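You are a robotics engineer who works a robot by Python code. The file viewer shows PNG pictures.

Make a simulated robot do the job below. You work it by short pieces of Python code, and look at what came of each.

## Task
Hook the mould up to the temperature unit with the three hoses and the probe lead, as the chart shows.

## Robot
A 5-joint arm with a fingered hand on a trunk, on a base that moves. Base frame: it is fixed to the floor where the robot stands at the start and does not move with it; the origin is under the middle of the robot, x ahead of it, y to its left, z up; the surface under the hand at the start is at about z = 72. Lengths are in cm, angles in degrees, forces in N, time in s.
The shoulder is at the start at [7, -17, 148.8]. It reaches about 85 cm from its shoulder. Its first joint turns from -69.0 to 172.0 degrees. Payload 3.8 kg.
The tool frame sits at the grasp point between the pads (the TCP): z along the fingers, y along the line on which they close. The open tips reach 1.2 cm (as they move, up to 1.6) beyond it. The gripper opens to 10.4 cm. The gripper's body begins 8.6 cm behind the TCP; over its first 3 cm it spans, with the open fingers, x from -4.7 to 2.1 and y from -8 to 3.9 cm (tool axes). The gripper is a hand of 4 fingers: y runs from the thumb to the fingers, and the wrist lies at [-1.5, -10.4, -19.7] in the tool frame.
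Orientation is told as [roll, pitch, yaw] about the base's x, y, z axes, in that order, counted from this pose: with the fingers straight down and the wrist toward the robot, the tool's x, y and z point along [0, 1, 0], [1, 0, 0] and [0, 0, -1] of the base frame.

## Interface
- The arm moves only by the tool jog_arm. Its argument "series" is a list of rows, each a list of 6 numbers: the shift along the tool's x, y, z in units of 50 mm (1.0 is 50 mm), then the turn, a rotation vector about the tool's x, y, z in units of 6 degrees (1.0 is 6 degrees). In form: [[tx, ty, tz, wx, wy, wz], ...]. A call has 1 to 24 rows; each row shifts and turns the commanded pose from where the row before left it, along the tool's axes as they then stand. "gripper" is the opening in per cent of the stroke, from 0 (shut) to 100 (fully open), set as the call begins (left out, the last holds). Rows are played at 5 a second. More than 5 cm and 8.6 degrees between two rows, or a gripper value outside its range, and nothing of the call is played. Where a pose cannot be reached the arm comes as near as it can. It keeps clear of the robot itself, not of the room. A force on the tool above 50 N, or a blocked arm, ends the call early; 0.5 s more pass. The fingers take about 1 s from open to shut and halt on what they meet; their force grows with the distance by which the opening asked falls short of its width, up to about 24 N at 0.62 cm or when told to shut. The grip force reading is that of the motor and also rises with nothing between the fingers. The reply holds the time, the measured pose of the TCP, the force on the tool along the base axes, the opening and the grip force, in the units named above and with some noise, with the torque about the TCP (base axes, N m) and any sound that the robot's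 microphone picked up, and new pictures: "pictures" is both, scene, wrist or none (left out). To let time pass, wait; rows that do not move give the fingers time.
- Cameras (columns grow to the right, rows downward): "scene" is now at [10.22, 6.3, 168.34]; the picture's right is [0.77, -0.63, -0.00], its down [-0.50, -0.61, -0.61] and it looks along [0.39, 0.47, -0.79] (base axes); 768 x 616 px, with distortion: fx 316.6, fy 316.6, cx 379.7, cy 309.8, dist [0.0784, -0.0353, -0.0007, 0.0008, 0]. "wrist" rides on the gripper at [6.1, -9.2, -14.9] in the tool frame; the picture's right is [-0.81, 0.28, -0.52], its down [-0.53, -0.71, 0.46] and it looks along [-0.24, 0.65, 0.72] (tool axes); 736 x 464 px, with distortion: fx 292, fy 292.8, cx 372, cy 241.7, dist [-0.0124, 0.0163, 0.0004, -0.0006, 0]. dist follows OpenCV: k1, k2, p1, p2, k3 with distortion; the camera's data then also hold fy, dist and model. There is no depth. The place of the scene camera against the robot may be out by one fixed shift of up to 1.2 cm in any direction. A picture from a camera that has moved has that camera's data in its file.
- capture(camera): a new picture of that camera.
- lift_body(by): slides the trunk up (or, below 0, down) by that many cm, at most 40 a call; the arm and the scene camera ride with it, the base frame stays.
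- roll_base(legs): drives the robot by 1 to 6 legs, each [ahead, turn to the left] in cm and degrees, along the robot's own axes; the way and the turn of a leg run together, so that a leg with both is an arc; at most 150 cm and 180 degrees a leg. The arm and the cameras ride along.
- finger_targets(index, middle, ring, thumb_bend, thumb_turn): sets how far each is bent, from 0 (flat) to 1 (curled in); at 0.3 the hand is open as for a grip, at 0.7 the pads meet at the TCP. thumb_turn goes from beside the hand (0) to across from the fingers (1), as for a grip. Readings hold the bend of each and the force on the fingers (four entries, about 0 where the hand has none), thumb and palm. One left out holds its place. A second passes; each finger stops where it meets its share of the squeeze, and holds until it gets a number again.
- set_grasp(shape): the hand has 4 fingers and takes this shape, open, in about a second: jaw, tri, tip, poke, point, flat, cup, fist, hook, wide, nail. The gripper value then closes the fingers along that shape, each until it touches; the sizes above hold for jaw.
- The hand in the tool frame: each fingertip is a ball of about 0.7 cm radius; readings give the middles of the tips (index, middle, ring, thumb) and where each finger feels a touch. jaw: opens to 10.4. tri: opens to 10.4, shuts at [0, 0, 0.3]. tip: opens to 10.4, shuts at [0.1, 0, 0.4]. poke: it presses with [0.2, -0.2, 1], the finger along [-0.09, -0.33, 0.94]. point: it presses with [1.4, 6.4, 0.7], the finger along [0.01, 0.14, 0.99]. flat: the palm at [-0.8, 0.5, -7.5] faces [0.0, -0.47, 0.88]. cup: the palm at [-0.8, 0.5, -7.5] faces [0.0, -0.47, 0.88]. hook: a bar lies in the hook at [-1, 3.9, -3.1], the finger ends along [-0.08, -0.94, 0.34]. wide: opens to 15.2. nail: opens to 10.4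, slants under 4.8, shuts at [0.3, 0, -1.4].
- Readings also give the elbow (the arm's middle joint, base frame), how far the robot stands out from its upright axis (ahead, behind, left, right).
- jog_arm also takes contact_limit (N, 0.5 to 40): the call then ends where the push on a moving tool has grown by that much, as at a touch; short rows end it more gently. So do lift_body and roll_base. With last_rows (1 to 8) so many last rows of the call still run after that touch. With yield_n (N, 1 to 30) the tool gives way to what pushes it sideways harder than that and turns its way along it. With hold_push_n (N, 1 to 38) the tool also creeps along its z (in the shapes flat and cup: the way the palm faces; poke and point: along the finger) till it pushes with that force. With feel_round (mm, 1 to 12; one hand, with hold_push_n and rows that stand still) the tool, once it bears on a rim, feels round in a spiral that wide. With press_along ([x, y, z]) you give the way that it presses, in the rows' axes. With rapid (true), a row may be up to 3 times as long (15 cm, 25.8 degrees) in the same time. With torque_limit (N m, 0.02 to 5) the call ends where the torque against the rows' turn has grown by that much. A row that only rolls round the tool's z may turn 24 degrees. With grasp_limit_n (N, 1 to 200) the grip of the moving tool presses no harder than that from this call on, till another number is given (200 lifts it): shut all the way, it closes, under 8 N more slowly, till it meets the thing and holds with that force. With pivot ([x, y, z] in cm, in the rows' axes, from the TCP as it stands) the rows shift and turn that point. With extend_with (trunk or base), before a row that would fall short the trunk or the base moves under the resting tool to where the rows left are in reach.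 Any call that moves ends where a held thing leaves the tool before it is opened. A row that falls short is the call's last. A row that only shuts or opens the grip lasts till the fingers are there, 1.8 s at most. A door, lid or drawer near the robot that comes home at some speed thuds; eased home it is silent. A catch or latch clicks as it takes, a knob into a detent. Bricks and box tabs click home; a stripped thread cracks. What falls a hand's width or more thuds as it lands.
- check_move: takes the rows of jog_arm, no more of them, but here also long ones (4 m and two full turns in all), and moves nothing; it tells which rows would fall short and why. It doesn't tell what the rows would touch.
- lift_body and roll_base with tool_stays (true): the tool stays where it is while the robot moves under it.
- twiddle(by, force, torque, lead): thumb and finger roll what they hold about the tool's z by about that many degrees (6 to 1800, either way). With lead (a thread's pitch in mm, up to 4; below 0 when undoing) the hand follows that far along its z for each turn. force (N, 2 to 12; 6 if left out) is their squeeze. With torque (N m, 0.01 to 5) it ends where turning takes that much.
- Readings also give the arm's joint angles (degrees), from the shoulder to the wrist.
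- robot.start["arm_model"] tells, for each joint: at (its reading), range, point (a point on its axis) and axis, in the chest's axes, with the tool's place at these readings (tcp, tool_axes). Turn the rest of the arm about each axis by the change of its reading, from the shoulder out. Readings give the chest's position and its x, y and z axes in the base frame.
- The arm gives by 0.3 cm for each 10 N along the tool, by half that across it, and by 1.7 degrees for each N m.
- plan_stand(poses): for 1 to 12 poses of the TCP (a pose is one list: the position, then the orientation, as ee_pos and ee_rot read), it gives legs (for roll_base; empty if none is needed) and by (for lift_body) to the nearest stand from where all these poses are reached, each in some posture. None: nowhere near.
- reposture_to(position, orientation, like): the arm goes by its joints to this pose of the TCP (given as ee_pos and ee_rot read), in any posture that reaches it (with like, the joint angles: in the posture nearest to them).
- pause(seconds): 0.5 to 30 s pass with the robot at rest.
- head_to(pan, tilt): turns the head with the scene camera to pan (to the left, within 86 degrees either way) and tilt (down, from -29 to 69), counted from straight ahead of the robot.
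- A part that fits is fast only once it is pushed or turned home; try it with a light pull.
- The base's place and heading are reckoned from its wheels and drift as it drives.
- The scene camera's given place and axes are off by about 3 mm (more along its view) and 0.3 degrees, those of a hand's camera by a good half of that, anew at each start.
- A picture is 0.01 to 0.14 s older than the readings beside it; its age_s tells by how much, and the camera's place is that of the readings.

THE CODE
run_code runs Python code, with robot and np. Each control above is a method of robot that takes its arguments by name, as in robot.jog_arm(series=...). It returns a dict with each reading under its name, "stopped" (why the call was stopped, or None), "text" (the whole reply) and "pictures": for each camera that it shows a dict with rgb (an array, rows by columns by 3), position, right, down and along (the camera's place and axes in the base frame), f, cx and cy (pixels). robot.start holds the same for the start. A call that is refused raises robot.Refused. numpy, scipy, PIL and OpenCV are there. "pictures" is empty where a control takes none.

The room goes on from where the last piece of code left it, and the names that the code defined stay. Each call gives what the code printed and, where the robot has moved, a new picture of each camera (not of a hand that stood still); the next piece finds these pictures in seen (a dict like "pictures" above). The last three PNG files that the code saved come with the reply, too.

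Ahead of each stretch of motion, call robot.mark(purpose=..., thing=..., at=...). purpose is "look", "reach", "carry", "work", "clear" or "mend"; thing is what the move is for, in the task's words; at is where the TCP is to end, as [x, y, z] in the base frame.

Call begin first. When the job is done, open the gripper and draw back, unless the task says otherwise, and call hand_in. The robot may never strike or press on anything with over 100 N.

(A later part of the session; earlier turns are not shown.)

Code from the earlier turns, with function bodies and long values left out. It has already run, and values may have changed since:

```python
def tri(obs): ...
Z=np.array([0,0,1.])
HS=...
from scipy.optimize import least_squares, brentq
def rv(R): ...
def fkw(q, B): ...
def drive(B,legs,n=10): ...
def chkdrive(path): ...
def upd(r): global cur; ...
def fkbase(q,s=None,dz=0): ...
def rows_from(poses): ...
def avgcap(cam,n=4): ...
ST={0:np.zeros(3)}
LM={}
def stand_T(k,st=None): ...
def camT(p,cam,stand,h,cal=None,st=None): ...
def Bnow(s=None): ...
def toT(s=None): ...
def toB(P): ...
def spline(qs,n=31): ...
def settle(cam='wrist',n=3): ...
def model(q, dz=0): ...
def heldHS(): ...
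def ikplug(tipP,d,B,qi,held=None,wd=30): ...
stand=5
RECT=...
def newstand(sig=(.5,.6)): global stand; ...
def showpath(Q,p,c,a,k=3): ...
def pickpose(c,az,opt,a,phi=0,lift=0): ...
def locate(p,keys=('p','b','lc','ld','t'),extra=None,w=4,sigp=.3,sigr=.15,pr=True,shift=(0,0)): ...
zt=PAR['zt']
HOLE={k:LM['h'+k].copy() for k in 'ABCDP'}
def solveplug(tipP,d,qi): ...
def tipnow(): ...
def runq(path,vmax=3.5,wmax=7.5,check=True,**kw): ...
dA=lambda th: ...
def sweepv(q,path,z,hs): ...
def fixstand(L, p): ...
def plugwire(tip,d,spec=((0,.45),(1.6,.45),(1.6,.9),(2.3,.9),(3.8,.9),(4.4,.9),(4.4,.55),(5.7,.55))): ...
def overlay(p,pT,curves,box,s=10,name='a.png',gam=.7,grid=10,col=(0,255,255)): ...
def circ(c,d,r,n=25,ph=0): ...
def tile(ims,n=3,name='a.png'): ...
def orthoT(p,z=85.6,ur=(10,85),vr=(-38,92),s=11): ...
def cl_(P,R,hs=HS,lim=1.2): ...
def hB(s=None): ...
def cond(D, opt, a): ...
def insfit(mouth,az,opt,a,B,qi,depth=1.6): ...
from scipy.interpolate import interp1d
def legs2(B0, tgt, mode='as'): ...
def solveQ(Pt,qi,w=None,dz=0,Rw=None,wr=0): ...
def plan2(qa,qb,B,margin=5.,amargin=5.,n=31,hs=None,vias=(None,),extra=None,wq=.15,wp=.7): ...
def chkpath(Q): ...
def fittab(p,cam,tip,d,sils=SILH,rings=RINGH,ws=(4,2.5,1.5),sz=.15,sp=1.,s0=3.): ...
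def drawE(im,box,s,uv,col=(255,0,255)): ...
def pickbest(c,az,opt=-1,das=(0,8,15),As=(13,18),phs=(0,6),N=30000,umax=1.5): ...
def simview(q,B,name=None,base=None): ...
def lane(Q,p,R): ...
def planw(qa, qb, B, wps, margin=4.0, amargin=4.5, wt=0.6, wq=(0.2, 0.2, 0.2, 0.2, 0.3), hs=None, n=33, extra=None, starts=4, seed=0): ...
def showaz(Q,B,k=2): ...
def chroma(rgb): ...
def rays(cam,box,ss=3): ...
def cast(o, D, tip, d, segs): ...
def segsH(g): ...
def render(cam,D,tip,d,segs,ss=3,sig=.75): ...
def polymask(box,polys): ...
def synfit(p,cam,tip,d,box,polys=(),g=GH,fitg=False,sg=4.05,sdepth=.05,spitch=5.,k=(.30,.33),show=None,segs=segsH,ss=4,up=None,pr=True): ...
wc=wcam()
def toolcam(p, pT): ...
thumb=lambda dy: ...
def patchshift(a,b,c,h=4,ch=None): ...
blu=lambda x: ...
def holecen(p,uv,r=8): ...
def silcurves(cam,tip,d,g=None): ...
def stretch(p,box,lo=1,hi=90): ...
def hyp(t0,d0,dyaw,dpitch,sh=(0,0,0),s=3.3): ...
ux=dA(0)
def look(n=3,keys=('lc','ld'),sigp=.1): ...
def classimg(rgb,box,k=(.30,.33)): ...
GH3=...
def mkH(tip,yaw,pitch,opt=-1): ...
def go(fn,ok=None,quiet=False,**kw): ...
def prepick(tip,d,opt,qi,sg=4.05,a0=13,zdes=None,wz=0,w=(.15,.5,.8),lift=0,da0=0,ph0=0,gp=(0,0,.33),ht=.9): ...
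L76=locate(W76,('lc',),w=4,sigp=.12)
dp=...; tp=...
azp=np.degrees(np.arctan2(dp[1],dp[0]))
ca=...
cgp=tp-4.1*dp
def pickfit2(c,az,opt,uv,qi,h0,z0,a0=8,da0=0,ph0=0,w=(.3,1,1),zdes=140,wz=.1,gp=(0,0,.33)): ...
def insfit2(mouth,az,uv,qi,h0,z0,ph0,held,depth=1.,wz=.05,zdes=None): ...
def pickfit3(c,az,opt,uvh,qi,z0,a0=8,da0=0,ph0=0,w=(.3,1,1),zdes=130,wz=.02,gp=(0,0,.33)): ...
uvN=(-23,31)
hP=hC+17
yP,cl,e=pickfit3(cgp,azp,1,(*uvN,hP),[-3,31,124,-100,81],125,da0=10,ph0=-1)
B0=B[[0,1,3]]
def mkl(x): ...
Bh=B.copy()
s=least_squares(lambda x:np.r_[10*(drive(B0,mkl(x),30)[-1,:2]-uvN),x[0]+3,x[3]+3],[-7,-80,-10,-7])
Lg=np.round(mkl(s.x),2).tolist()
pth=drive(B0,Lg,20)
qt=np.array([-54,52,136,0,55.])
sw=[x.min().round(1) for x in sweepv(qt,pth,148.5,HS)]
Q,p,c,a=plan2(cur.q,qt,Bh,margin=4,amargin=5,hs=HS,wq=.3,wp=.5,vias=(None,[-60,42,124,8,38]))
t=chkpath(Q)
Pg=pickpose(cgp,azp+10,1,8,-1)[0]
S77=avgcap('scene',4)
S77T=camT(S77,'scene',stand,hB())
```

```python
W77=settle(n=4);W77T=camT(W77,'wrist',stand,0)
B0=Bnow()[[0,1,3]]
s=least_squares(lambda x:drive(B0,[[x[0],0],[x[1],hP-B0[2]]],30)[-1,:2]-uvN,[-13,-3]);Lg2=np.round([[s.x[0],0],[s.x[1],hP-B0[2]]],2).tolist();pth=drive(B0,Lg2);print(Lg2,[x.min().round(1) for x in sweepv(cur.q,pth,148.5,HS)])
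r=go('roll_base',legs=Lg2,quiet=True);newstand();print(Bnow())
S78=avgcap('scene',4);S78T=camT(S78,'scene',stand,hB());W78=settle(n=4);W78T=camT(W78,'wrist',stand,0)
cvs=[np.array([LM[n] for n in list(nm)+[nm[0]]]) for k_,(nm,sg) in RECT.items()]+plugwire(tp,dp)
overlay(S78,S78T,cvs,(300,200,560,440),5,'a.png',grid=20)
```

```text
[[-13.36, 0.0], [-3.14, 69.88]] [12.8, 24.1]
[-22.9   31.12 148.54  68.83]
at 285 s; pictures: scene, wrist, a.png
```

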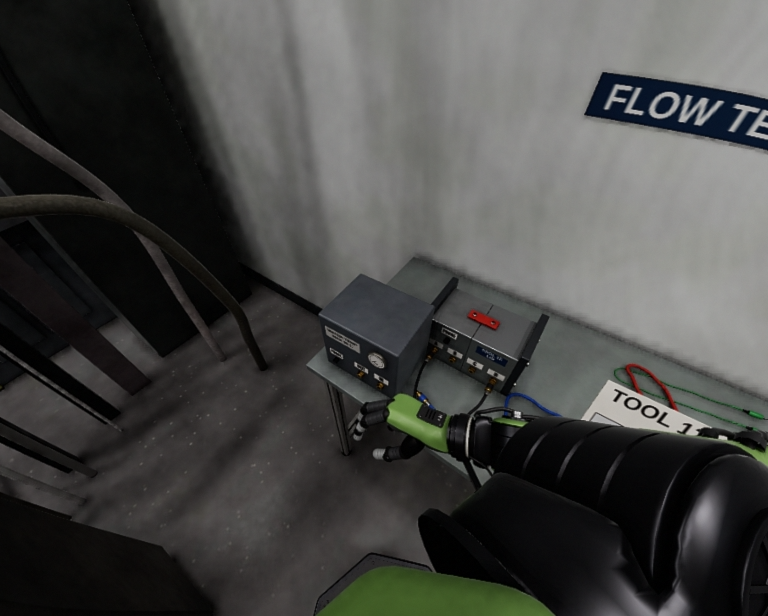

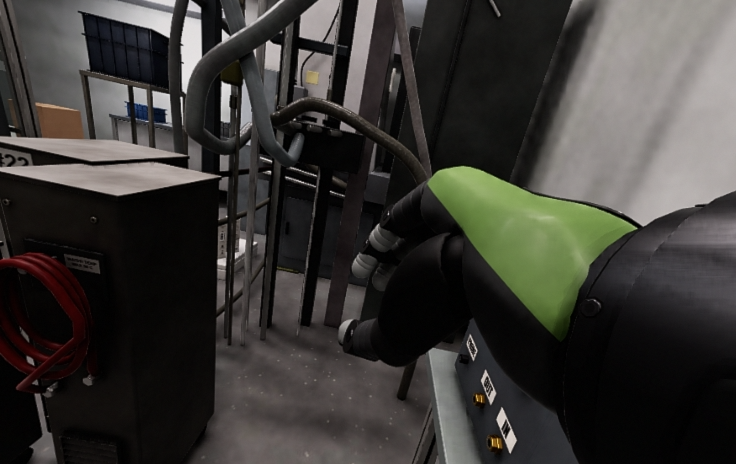

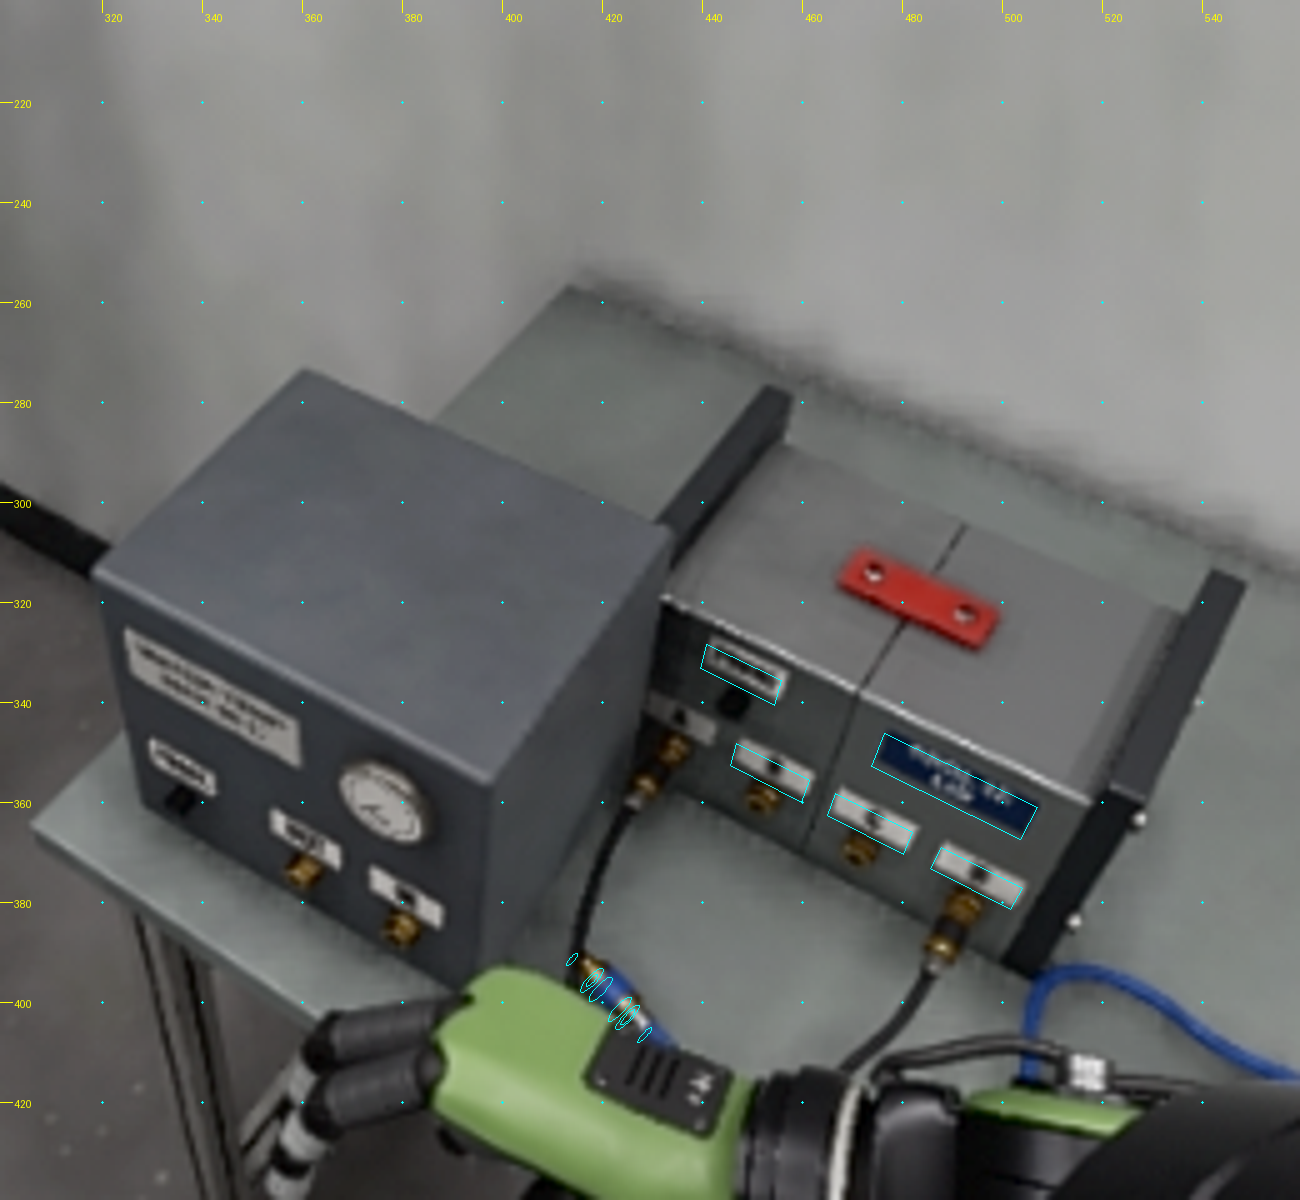

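```python
qpk,drop,x=prepick(tp,dp,1,yP[:5],sg=4.12,a0=8,zdes=127,wz=.03,w=(.3,1,1.5),da0=10,ph0=-1,gp=(0,-.1,.33))
B=Bnow();print([min([v[0] for k,v in cl_(*model(qpk,-dz),HS,9).items() if k!='table']) for dz in np.linspace(0,drop,8)])
Q,p,c,a=plan2(cur.q,qpk,B,margin=4,amargin=5,hs=HS,wq=.3,wp=.5,vias=(None,[-40,55,135,-70,80]));showpath(Q,p,c,a,5);t=chkpath(Q);print(t);assert 'every row' in t and c.min()>2
r=runq(Q,4.2,8.2)
r=go('lift_body',by=-(drop-5),quiet=True)
W79=settle(n=5);L79=locate(W79,w=5);fixstand(L79,W79)
overlay(W79,L79,plugwire(tp,dp),(250,250,400,380),7,'a.png',.7)
```

```text
q [ -11.    38.4  127.1 -103.4   90.2] trunk 125.48 (drop 23.06) da 10.0 a 8.0 phi -1.0 arm cl 6.4 err 0.000
[5.6, 5.5, 5.5, 5.5, 3.7, 2.2, 2.2, 2.2]
    [-54.  52. 136.  -0.  55.] [  1.3  52.3 113.9] hand 18.4 arm 24.2
    [-49.  50. 137. -18.  61.] [  5.5  53.7 111.4] hand 13.5 arm 23.3
    [-44.  48. 137. -36.  67.] [ 10.   54.  109.5] hand 9.2 arm 22.6
    [-38.  46. 137. -54.  73.] [ 14.5  53.5 108.3] hand 5.6 arm 21.7
    [-31.  43. 136. -71.  79.] [ 18.8  52.8 107.9] hand 4.0 arm 20.7
    [-21.  41. 132. -88.  84.] [ 22.9  52.5 108.2] hand 4.8 arm 19.4
    [ -11.   38.  127. -103.   90.] [ 26.4  52.4 109.4] hand 5.6 arm 18.0
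every row is in reach
rows 14
stopped None; time_s 288.5; ee_pos [13.64, 56.4, 109.38]; ee_rot [7.9, -0.8, 7.1]; force [-0.4, 0.0, -1.1]; torque [-0.01, -0.03, -0.01]
finger_gap 3.02; gripper_force 0.0; finger forces [0.1, 0.1, 0.0, 0.1, 0.1, 0.1]
fingertips [[0.88, 2.22, 0.39], [-0.88, 2.24, 0.38], [-2.54, -0.74, -5.6], [0.07, -2.2, 0.23]]
joint angles [-11.0, 38.3, 0.0, 127.3, 0.0, -103.4, 90.1]; chest position [-29.17, 23.96, 148.54]; 
  >> joints allow a turn about the tool's z of: [0.0, 0.0]
q err [ 0.   -0.06  0.25  0.02 -0.09]
locate 10 shift [-0.4   0.18 -0.18 -0.21  0.02  0.38] rms 0.16 TCP [26.12 52.76 91.46]
stand moved [-0.37  0.18 -0.17]
at 291 s; pictures: scene, wrist, a.png
```

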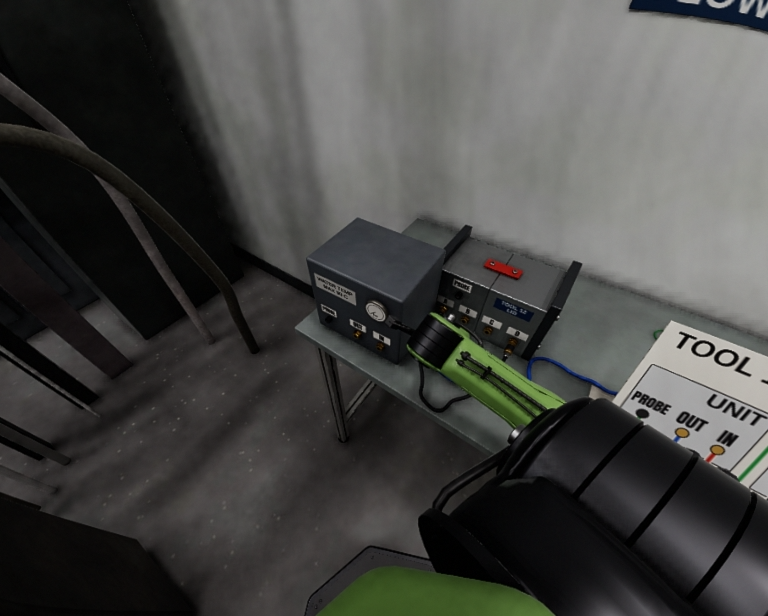

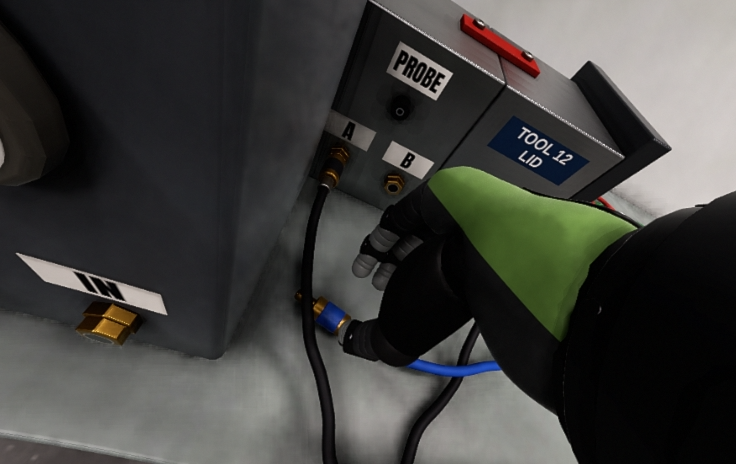

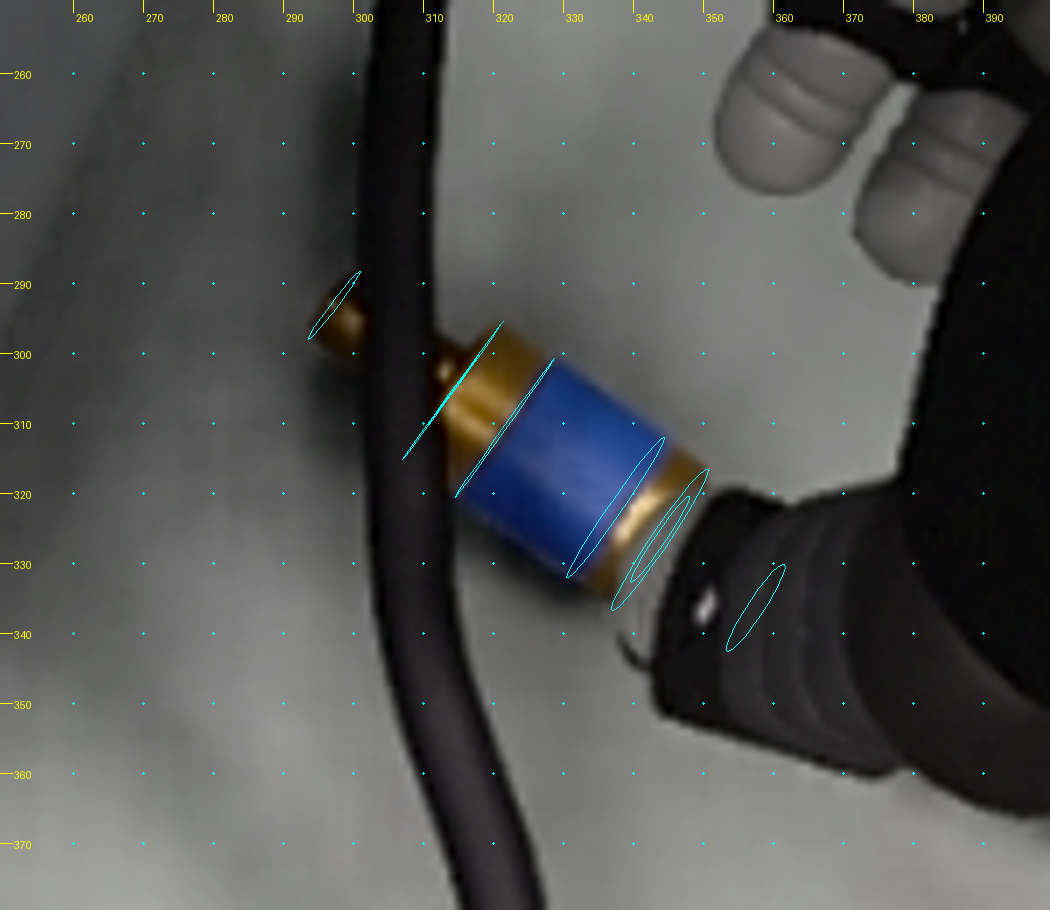

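```python
cb2=np.array([(318,200),(312,225),(307.5,255),(306.5,290),(307.5,320),(311,345),(318,370),(325,395),(329,420),(330,450)],float);fb2=interp1d(np.arange(len(cb2)),cb2,axis=0);BH=[]
for uv in ca[:8]:
    r_=[]
    for t in np.linspace(0,len(cb2)-1,271):
        X,e=tri([(L76,uv),(L79,fb2(t))]);r_.append((np.abs(np.array(e)).sum()+5*max(0,abs(X[2]-87.5)-2.5),X))
    e,X=min(r_,key=lambda x:x[0]);print(uv,X.round(1),round(e,1));BH.append(X)
BHs=spline(BH[:7],60)
qpk,drop,x=prepick(tp,dp,1,cur.q,sg=4.12,a0=8,zdes=125.5,wz=.3,w=(.3,1,1.5),da0=10,ph0=-1,gp=(0,-.2,.33))
TH28=np.array([[.07,-2.2,.25,.8],[0,-2.7,-.5,.85],[0,-3.2,-1.4,.9],[0,-3.7,-2.6,1.],[0,-4.2,-4.5,1.1]])
for dz in np.linspace(0,drop,8):
    P_,R_=model(qpk,-dz);X=TH28[:,:3]@R_.T+P_;D=np.linalg.norm(X[:,None]-BHs[None],axis=2).min(1)-TH28[:,3]-.45;print(round(dz,1),X[0].round(1),D.round(2))
```

```text
[345. 186.] [29.  56.6 88.3] 0.4
[310. 164.] [26.  55.7 88.4] 0.0
[280. 151.] [24.  54.8 88.2] 0.5
[250. 148.] [22.6 53.7 87.7] 0.2
[215. 141.] [21.  52.6 87.4] 0.5
[185. 129.] [19.6 51.9 87.3] 0.0
[160. 118.] [18.5 51.5 87.2] 5.2
[130. 117.] [18.1 51.  86.6] 38.1
q [ -12.    38.8  125.8 -101.5   91.8] trunk 126.28 (drop 4.27) da 9.7 a 8.0 phi -1.0 arm cl 6.4 err 0.001
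0.0 [24.5 52.8 90.3] [1.7  2.2  2.94 3.99 5.79]
0.6 [24.5 52.8 89.7] [1.28 1.71 2.39 3.43 5.21]
1.2 [24.5 52.8 89.1] [0.95 1.25 1.86 2.87 4.64]
1.8 [24.5 52.8 88.5] [0.74 0.85 1.35 2.31 4.06]
2.4 [24.5 52.8 87.9] [0.68 0.54 0.87 1.76 3.49]
3.1 [24.5 52.8 87.3] [0.79 0.39 0.45 1.22 2.92]
3.7 [24.5 52.8 86.7] [1.04 0.43 0.15 0.7  2.34]
4.3 [24.5 52.8 86.1] [1.4  0.65 0.04 0.22 1.77]
at 291 s; pictures: none, as the robot has not moved
```

```python
r=go('jog_arm',series=rows_from([fkbase(q) for q in spline([cur.q,qpk],3)]),quiet=True)
W80=settle(n=3);L80=locate(W80,w=4,sigp=.12);fixstand(L80,W80);P,R=toT();print(P,model(qpk)[0],'rear edge',R.T@(tp-4.5*dp-np.array([P[0],P[1],zt+1.25])))
r=go('lift_body',by=86.30-P[2],contact_limit=4,ok='force')
W81=settle(n=4);L81=locate(W81,w=4,sigp=.12);P,R=toT();print(P,P[2]-zt,'rear edge',R.T@(tp-4.5*dp-P),R.T@dp)
overlay(W81,L81,plugwire(tp,dp),(290,240,410,360),8,'a.png',.7)
```

```text
locate 12 shift [-0.12 -0.02 -0.   -0.21  0.03  0.49] rms 0.16 TCP [26.72 52.34 90.53]
stand moved [-0.09 -0.    0.01]
[26.72 52.34 90.53] [26.63 52.42 90.58] rear edge [-0.31 -0.33  0.32]
[lift_body] stopped None; time_s 295.2; ee_pos [14.32, 56.27, 86.37]; ee_rot [8.2, -1.0, 5.9]; force [-0.2, 0.3, 0.0]; torque [0.05, 0.01, -0.02]
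finger_gap 3.02; gripper_force 0.1; finger forces [0.0, 0.1, 0.0, 0.1, 0.0, 0.0]
fingertips [[0.88, 2.22, 0.39], [-0.88, 2.24, 0.38], [-2.54, -0.74, -5.6], [0.07, -2.2, 0.23]]
joint angles [-12.1, 38.9, 0.0, 125.7, 0.0, -101.4, 92.1]; chest position [-29.14, 23.91, 126.43]; 
locate 17 shift [-0.15 -0.08 -0.13 -0.16  0.07  0.64] rms 0.15 TCP [26.71 52.32 86.38]
[26.71 52.32 86.38] 1.264422024813456 rear edge [-0.28 -0.32  0.33] [0.98 0.17 0.14]
at 295 s; pictures: scene, wrist, a.png
```

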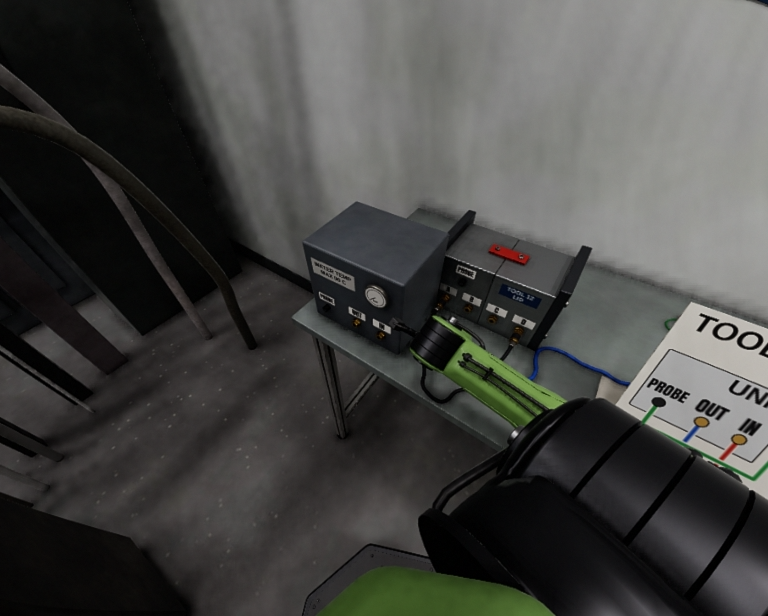

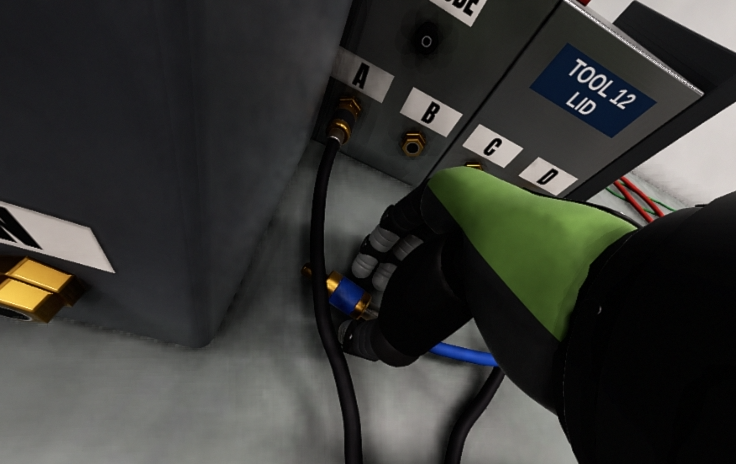

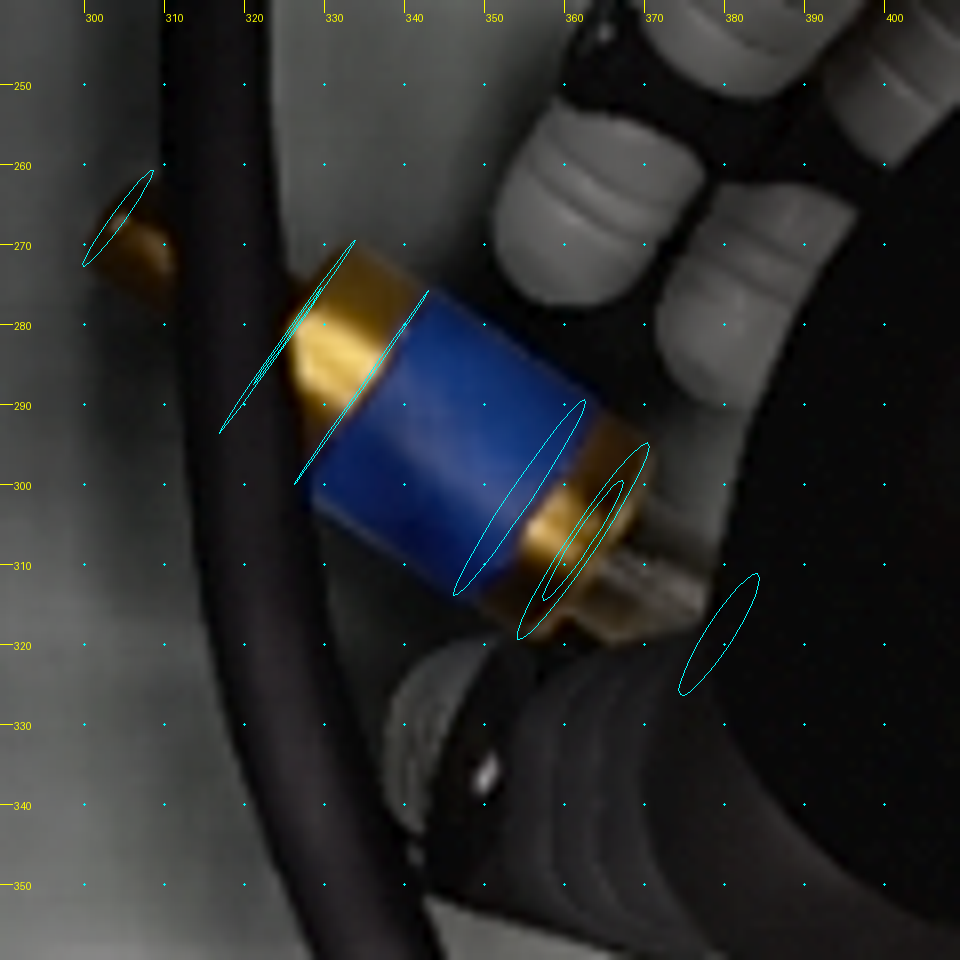

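```python
def fixstand(L,p,head=True):
    Rs,t=stand_T(stand)
    dh=np.degrees(rv(L['R']@(Rs@p['R']).T))[2] if head else 0
    ST[stand][2]+=dh;Rs,t=stand_T(stand);dv=L['P']-(Rs@p['P']+t);ST[stand][:2]+=dv[:2];cur.P=p['P']+np.array([0,0,dv[2]]);cur.R=Rs.T@L['R'];print('stand moved',dv.round(2),'turn %.2f'%dh)
L81=locate(W81,w=3,sigp=.3,sigr=.6);fixstand(L81,W81);print(toT()[0],Bnow())
r=go('lift_body',by=-.22,contact_limit=3,ok='force')
r=go('jog_arm',series=[[0]*6]*10,gripper=0,grasp_limit_n=8)
W82=settle(n=5);L82=locate(W82,w=3,sigp=.15);P,R=toT();print(P[2]-zt)
overlay(W82,L82,plugwire(tp,dp),(290,240,410,360),8,'a.png',.7)
```

```text
locate 16 shift [-0.22 -0.17 -0.1  -0.09  0.09  0.88] rms 0.09 TCP [26.64 52.28 86.4 ]
stand moved [ 0.16 -0.83 -0.1 ] turn 0.88
[26.64 52.28 86.4 ] [-23.19  30.39 126.43  69.7 ]
[lift_body] stopped the force on the tool changed by as much as was asked; the commanded pose is now the measured one; time_s 296.2; ee_pos [14.37, 56.26, 86.32]; ee_rot [8.2, -1.2, 5.9]; force [0.2, 0.3, 0.4]; torque [0.01, -0.04, 0.05]
finger_gap 3.03; gripper_force 0.0; finger forces [0.0, 0.8, 0.1, 0.0, 0.2, 0.0]
fingertips [[0.88, 2.22, 0.39], [-0.88, 2.24, 0.38], [-2.54, -0.74, -5.6], [0.07, -2.2, 0.23]]
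joint angles [-12.0, 39.1, 0.0, 125.9, 0.0, -101.8, 92.0]; chest position [-29.19, 23.98, 126.11]; 
  >> touch: [-, [-1.26, 2.13, 1.14], -, -]
  >> stopped: the force on the tool changed by as much as was asked; the commanded pose is now the measured one
[jog_arm] stopped None; time_s 299.1; ee_pos [14.35, 56.28, 86.32]; ee_rot [8.2, -1.1, 5.9]; force [-0.3, 1.2, 0.9]; torque [0.01, -0.01, -0.01]
finger_gap 1.28; gripper_force 7.3; finger forces [3.2, 4.3, 0.0, 0.1, 6.6, 0.0]
fingertips [[0.75, 1.42, 0.47], [-0.94, 0.71, 0.32], [-2.55, -0.51, -6.54], [-0.01, -1.64, 0.3]]
joint angles [-12.0, 39.1, 0.0, 125.9, 0.0, -101.8, 92.0]; chest position [-29.2, 23.99, 126.11]; 
  >> mean force: [0.2, 0.07, 1.04]
  >> touch: [[0.96, 0.77, 0.42], [-1.02, 0.42, 0.44], -, [0.04, -1.07, 0.26]]
  >> joints allow a turn about the tool's z of: [0.0, 0.0]
locate 17 shift [ 0.12 -0.07 -0.08  0.05 -0.01 -0.05] rms 0.08 TCP [26.66 52.25 86.33]
1.2230309546871752
at 299 s; pictures: scene, wrist, a.png
```

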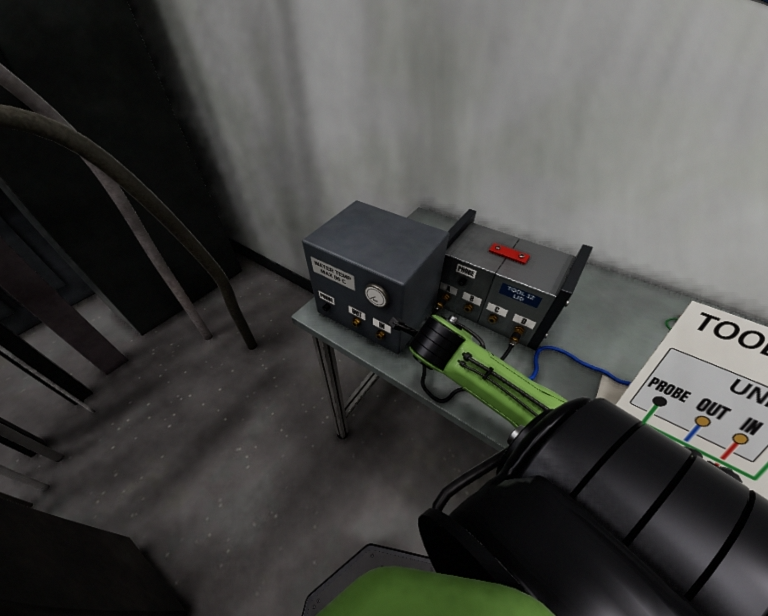

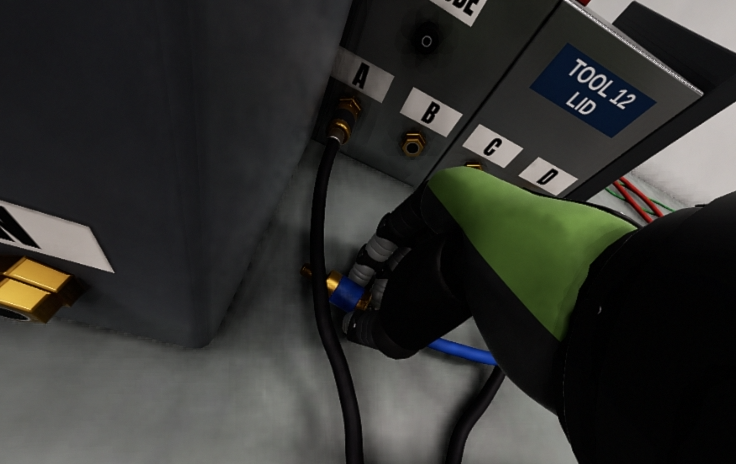

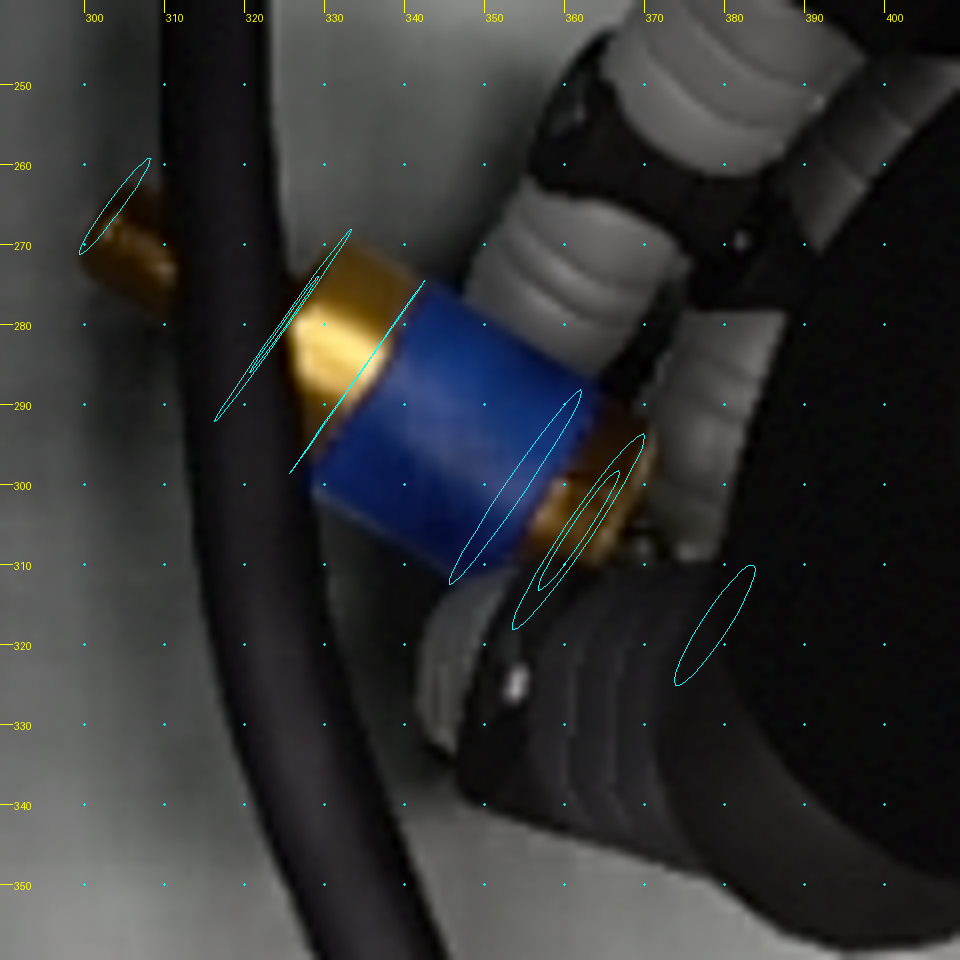

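```python
sh=[];P,R=toT();up=R.T@Z;t0_=R.T@(tp-P);d0_=R.T@dp
bxA=(294,255,374,316);mk82=[[(308,255),(325,255),(326,285),(331,316),(312,316)],[(340,308),(374,305),(374,316),(340,316)],[(366,255),(374,255),(374,316),(366,316)]]
tA,dA_,_=synfit(W82,wc,t0_,d0_,bxA,mk82,g=GH3,sdepth=.003,spitch=.02,up=up,show=sh);print('yaw %.1f pitch %.1f'%(np.degrees(np.arcsin(dA_[1])),np.degrees(np.arctan2(dA_[2],dA_[0]))),'axis z at x=0',(tA-dA_*tA[0]/dA_[0]))
tile(sh,3);HELD=dict(tip=tA,d=dA_,opt=1);HA82=dict(HELD)
fixstand(L82,W82);B=Bnow()
xC,ph,cl,e,o=insfit2(HOLE['C'],0,B[:2],[22,19,67,-102,141],53,143,15,HELD,wz=1);print(xC.round(1),ph,cl,e,o)
for ph0 in(10,20): x_,ph,cl,e,o=insfit2(HOLE['C'],0,B[:2],[22,19,67,-102,141],53,143,ph0,HELD,wz=1);print(x_.round(1),ph,cl,e,o)
```

```text
x [-0.05  0.11  0.   -3.19  0.  ] +- [0.   0.01 0.   0.27 0.01] g  cost 505 tip [4.14 0.37 0.93] d [0.98 0.12 0.14]
yaw 6.8 pitch 8.2 axis z at x=0 [ 0.   -0.13  0.33]
stand moved [ 0.09 -0.02 -0.08] turn -0.05
[ 15.1  23.6  73.4 -99.8 136.2 143.   57.4] 14.999999999999982 4.478908637554756 3.9457033492706953e-14 {'plugD': (0.4, [-0.9, 3.2, -2.3])}
[  14.1   26.2   71.9 -102.7  137.9  143.    61.3] 10.000000000000108 2.5727692943616534 9.254569522197023e-14 {'plugD': (0.8, [-0.9, 3.2, -2.3])}
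[ 16.2  20.6  74.3 -96.7 134.1 143.   53.2] 19.99999999999997 6.371812020309861 7.732172768538905e-14 {'plugD': (0.1, [-0.9, 3.2, -2.3])}
at 299 s; pictures: a.png
```

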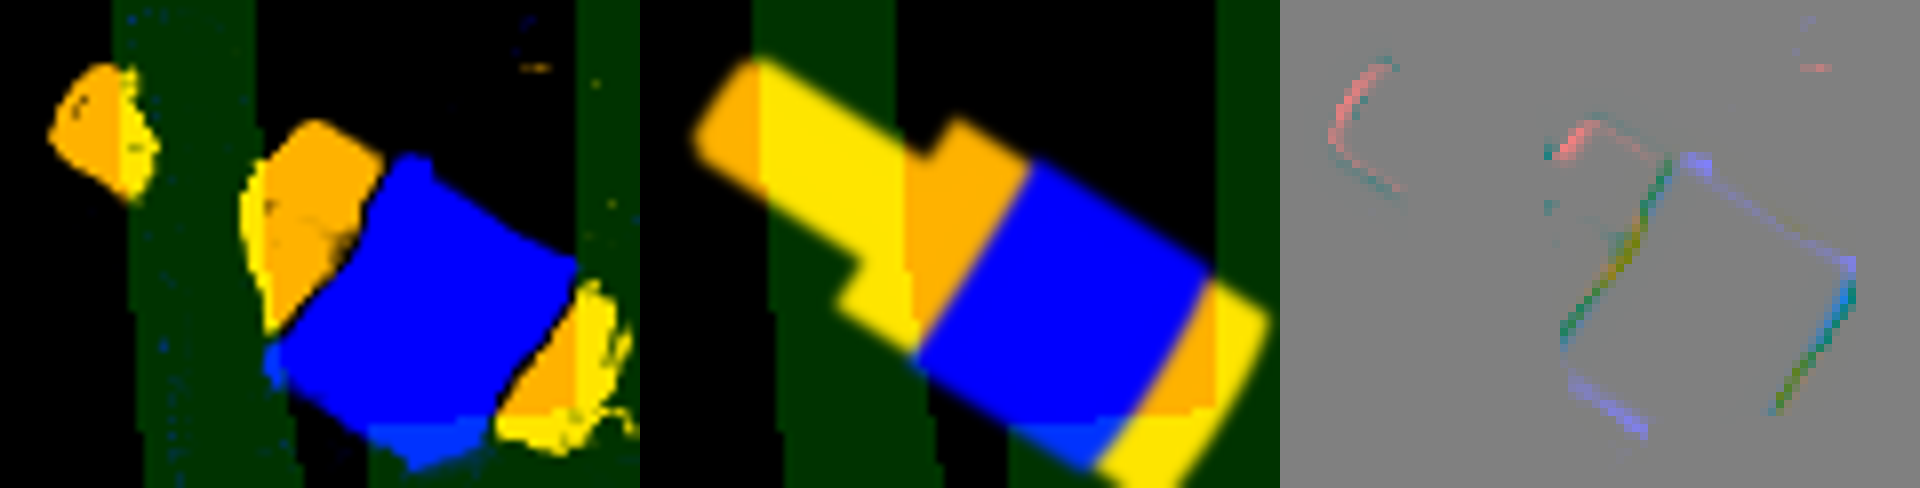

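```python
P,R=toT();dw=R@HELD['d']
q1_=solveQ(P-1.8*dw+[0,0,.7],cur.q);q2_=solveQ(P-3.8*dw+[0.3,0,1.5],q1_+[1,-1,-2,0,3]);pth=spline([cur.q,q1_,q2_],13)
for q in pth[::3]:
    P_,R_=model(q);X=np.array([P_+R_@(HELD['tip']-s*HELD['d']) for s in(0,1.8,3)]);print(q.round(0),P_.round(1),(np.linalg.norm(X[:,None]-BHs[None],axis=2).min(1)-[.9,1.35,1.35]).round(1),(R_@HELD['d']).round(2))
Bc=np.array([B[0],B[1],143,56.]);qC,e,ph=ikplug(HOLE['C']+[-3,0,0],dA(0),Bc,xC[:5]);print(qC.round(0),ph,[x.min().round(1) for x in sweepv(q2_,np.array([[B[0],B[1],h] for h in np.linspace(B[3],56,6)]),143,heldHS())],fkw(q2_,Bc)[0])
Q,p,c,a=plan2(q2_,qC,Bc,margin=3,amargin=4,wq=.3,wp=.5);showpath(Q,p,c,a,5);showaz(Q,Bc,5)
```

```text
[ -12.   39.  126. -102.   92.] [26.7 52.3 86.3] [1.4 1.4 2. ] [0.24 0.97 0.  ]
[ -13.   40.  128. -103.   92.] [26.4 51.3 86.7] [1.3 1.6 2.4] [ 0.23  0.97 -0.03]
[ -14.   41.  129. -105.   92.] [26.2 50.3 87.1] [1.4 2.1 2.9] [ 0.23  0.97 -0.05]
[ -15.   42.  130. -107.   93.] [26.1 49.4 87.5] [1.9 2.7 3.5] [ 0.24  0.97 -0.06]
[ -16.   43.  131. -109.   94.] [26.1 48.6 87.8] [2.5 3.4 4.1] [ 0.27  0.96 -0.07]
[  10.   21.   84. -102.  139.] 18.140547511664828 [6.8, 15.2] [ 28.68  36.34 104.7 ]
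    [ -16.   43.  131. -109.   94.] [ 28.7  36.3 104.7] hand 8.8 arm 18.4
    [ -11.   38.  124. -108.  101.] [ 29.9  38.1 102.2] hand 7.2 arm 18.2
    [  -7.   34.  116. -107.  109.] [30.8 39.7 99.6] hand 6.1 arm 16.0
    [  -3.   30.  109. -106.  116.] [31.6 41.4 97.1] hand 5.2 arm 13.3
    [   2.   26.  101. -104.  124.] [32.1 43.6 94.8] hand 3.0 arm 10.5
    [   6.   23.   92. -103.  131.] [32.4 45.2 92.4] hand 1.8 arm 7.8
    [  10.   21.   84. -102.  139.] [32.5 45.5 89.8] hand 0.2 arm 5.6
[[61, -4], [50, 0], [39, 2], [29, 3], [19, 3], [10, 2], [0, 0]]
at 299 s; pictures: none, as the robot has not moved
```

```python
robot.mark(purpose='carry',thing='blue hose, plug to port C',at=toB([37.2,45.6,89.9]).round(1).tolist())
r=runq(pth,1.6,4,check=False)
r=go('lift_body',by=143-Bnow()[2],quiet=True)
r=go('roll_base',legs=[[0,57.5-Bnow()[3]]],quiet=True);newstand();B=Bnow();print(B,r['finger_gap'],r['touch'])
W83=settle(n=4);L83=locate(W83,w=5,sigp=.4,sigr=.5)
sh=[];t_,d_,_=synfit(W83,wc,HELD['tip'],HELD['d'],(290,250,374,316),[[(340,308),(374,305),(374,316),(340,316)],[(366,250),(374,250),(374,316),(366,316)]],g=GH3,show=sh,spitch=4,sdepth=.05)
print('yaw %.1f pitch %.1f'%(np.degrees(np.arcsin(d_[1])),np.degrees(np.arctan2(d_[2],d_[0]))))
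sh.append(overlay(W83,wc,plugwire(t_,d_),(290,250,374,316),8,None));tile(sh,2)
```

```text
rows 4
stopped None; time_s 300.4; ee_pos [14.52, 52.45, 87.88]; ee_rot [3.6, -3.7, 4.3]; force [-0.4, 0.6, -1.2]; torque [0.03, 0.0, -0.04]
finger_gap 1.22; gripper_force 7.5; finger forces [3.0, 3.2, 0.1, 0.1, 6.5, 0.0]
fingertips [[0.75, 1.31, 0.4], [-0.86, 0.89, 0.38], [-2.55, -0.51, -6.54], [-0.01, -1.64, 0.3]]
joint angles [-15.5, 42.6, 0.0, 131.3, 0.0, -109.3, 93.7]; chest position [-29.18, 24.01, 126.11]; 
  >> touch: [[0.99, 0.78, 0.44], [-0.87, 0.24, 0.29], -, [-0.13, -1.04, 0.23]]
  >> joints allow a turn about the tool's z of: [0.0, 0.0]
q err [ 0.11 -0.1   0.06 -0.3  -0.27]
[-22.94  30.57 143.    57.37] 1.37 [[0.82, 0.81, 0.43], [-0.79, 0.3, 0.36], None, [-0.12, -1.12, 0.3]]
locate 20 shift [-0.1   0.09 -0.1   0.08  0.02  0.2 ] rms 0.15 TCP [ 28.82  37.77 104.73]
x [ 0.02 -0.03 -0.04  2.62 -3.91] +- [0.01 0.01 0.02 0.2  0.43] g  cost 1415 tip [4.21 0.08 0.74] d [0.99 0.05 0.11]
yaw 2.6 pitch 6.1
at 304 s; pictures: scene, wrist, a.png
```

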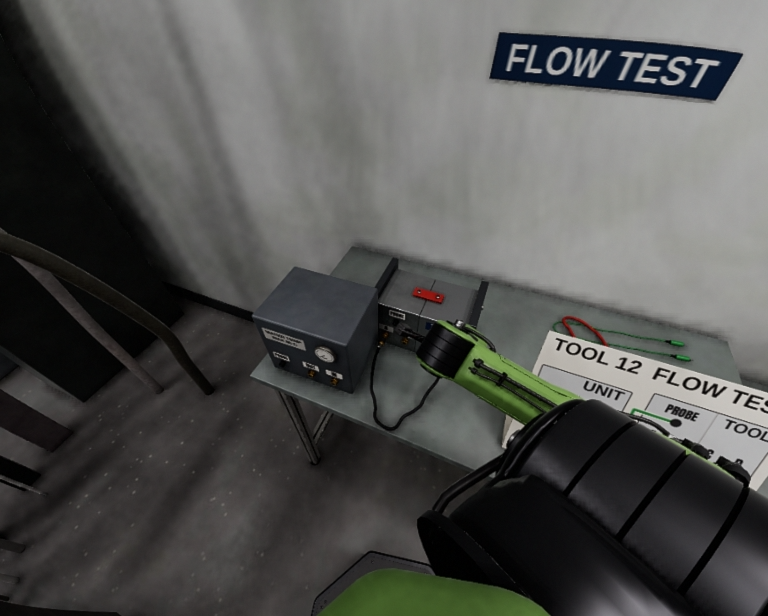

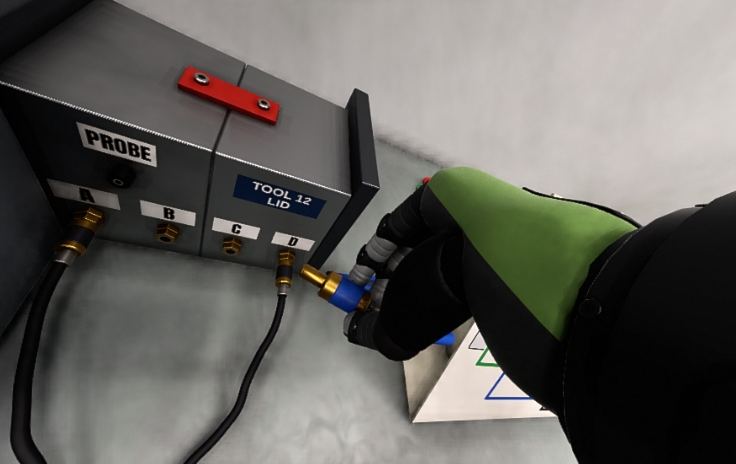

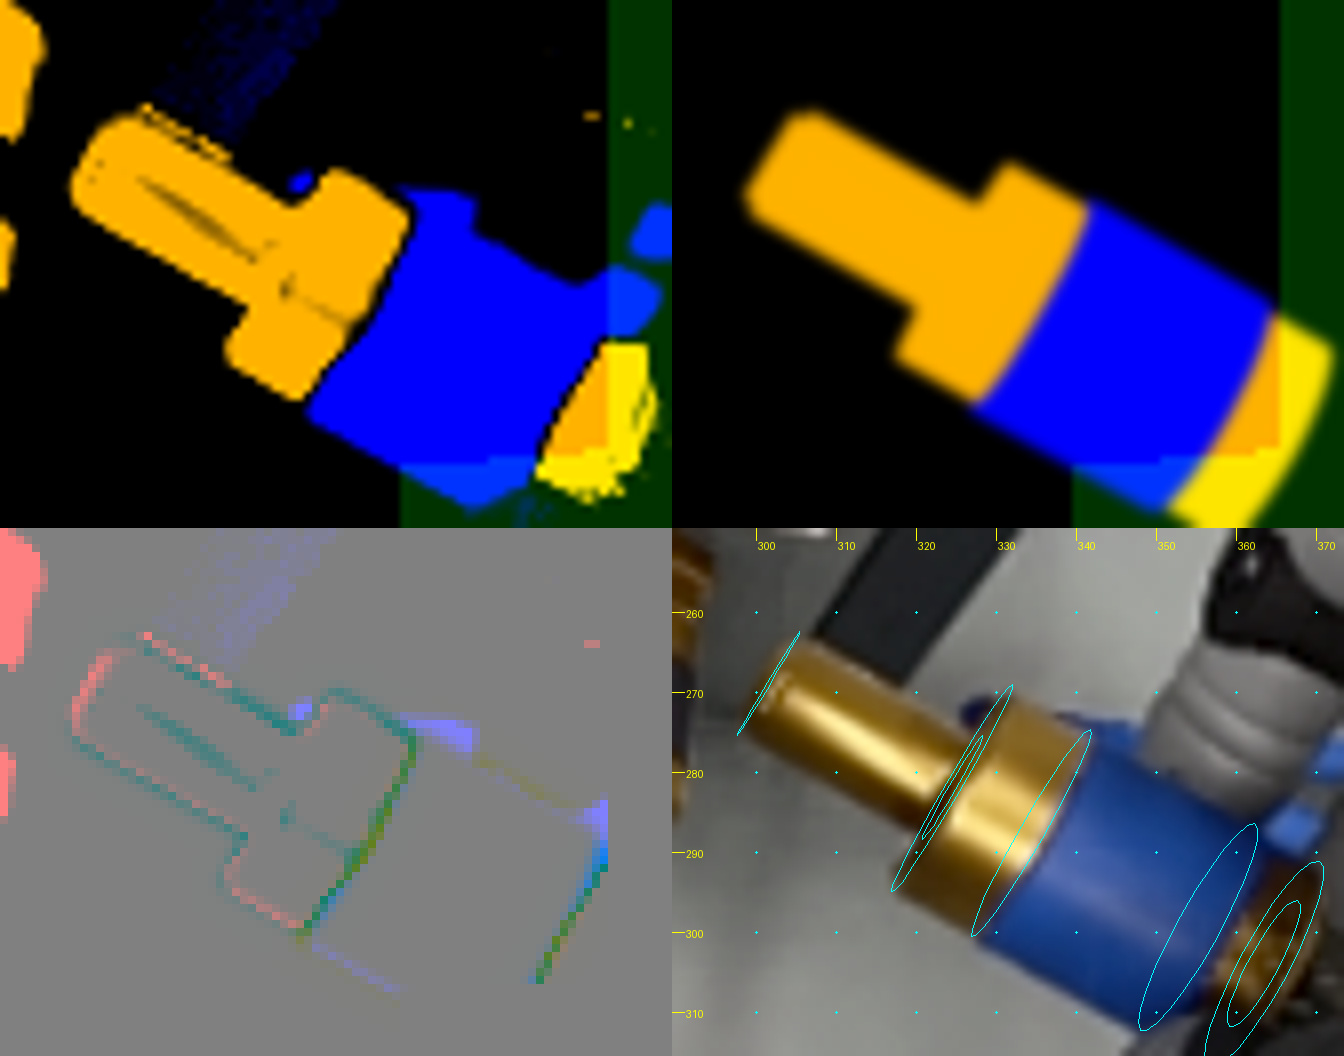

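```python
fixstand(L83,W83);B=Bnow()
HELD=mkH((4.19,.12,.83),3.3,7.2,1)
qC,e,ph=solveplug(HOLE['C']+[-1.8,0,0],ux,xC[:5]);print(qC.round(1),e,ph)
Q,p,c,a=planw(cur.q,qC,B,[(30.5,42.5,99),(32,45.5,93)],margin=2.5,amargin=4,wt=.4,starts=1);showpath(Q,p,c,a,4)
r=runq(Q,2.8,6.5)
W84=settle(n=8);W84T=camT(W84,'wrist',stand,0);L84=locate(W84,w=4,sigp=.2,sigr=.2);print(tipnow()[0]-HOLE['C'],tipnow()[1],r['touch'])
P,R=toT();overlay(W84,L84,plugwire(*tipnow())+[circ(HOLE['C'],ux,.47)]+cvs[:-8],(240,200,380,330),8,'a.png',.7)
```

```text
stand moved [-0.05 -0.05 -0.11] turn 0.20
[  13.1   21.7   77.6 -105.3  140.1] 1.2483119080737002e-10 13.551137017784898
    [ -16.   43.  131. -109.   94.] [ 28.6  37.8 104.7] hand 8.9 arm 17.8
    [ -12.   39.  127. -109.  100.] [ 29.2  39.2 103.1] hand 8.1 arm 17.7
    [  -9.   35.  121. -109.  106.] [ 29.8  40.6 101.4] hand 7.3 arm 16.6
    [  -5.   32.  116. -109.  111.] [30.3 42.  99.7] hand 6.9 arm 14.4
    [  -2.   29.  110. -109.  117.] [30.8 43.3 97.8] hand 5.9 arm 12.2
    [   2.   26.  103. -109.  123.] [31.2 44.5 95.8] hand 4.3 arm 9.8
    [   6.   24.   95. -108.  128.] [31.7 45.3 93.8] hand 3.1 arm 7.5
    [   9.   23.   87. -107.  134.] [32.5 45.7 91.8] hand 1.7 arm 5.4
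    [  13.   22.   78. -105.  140.] [33.5 45.6 89.8] hand 0.6 arm 3.7
rows 12
stopped None; time_s 307.0; ee_pos [22.63, 51.33, 89.71]; ee_rot [8.0, 13.2, -73.9]; force [0.6, 0.2, -0.3]; torque [-0.01, -0.01, 0.01]
finger_gap 1.31; gripper_force 8.0; finger forces [2.5, 3.7, 0.1, 0.1, 6.0, 0.0]
fingertips [[0.75, 1.31, 0.4], [-0.73, 0.8, 0.28], [-2.55, -0.51, -6.54], [0.04, -1.61, 0.31]]
joint angles [13.2, 21.7, 0.0, 77.2, 0.0, -104.9, 140.0]; chest position [-29.04, 24.08, 143.0]; 
  >> touch: [[0.89, 0.73, 0.39], [-0.82, 0.27, 0.3], -, [0.0, -1.11, 0.27]]
  >> joints allow a turn about the tool's z of: [0.0, 0.0]
q err [ 0.13  0.03 -0.41  0.36 -0.12]
Traceback (most recent call last):
  File "code245", line 6, in <module>
    W84=settle(n=8);W84T=camT(W84,'wrist',stand,0);L84=locate(W84,w=4,sigp=.2,sigr=.2);print(tipnow()[0]-HOLE['C'],tipnow()[1],r['touch'])
                                                       ~~~~~~^^^^^^^^^^^^^^^^^^^^^^^^^
  File "code45", line 8, in locate
    s=least_squares(lambda x:np.r_[((proj(mk(x),X)-uv)/.3).ravel(),x[:3]/sigp,x[3:]/sigr],np.zeros(6),loss='soft_l1')
  File "code45", line 8, in <lambda>
    s=least_squares(lambda x:np.r_[((proj(mk(x),X)-uv)/.3).ravel(),x[:3]/sigp,x[3:]/sigr],np.zeros(6),loss='soft_l1')
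                                     ~~~~^^^^^^^^^
  File "code2", line 21, in proj
    uv,_=cv2.projectPoints(Xc,np.zeros(3),np.zeros(3),K,d); return uv.reshape(-1,2).squeeze()
                                                                   ^^^^^^^^^^
AttributeError: 'NoneType' object has no attribute 'reshape'
at 307 s; pictures: scene, wrist
```

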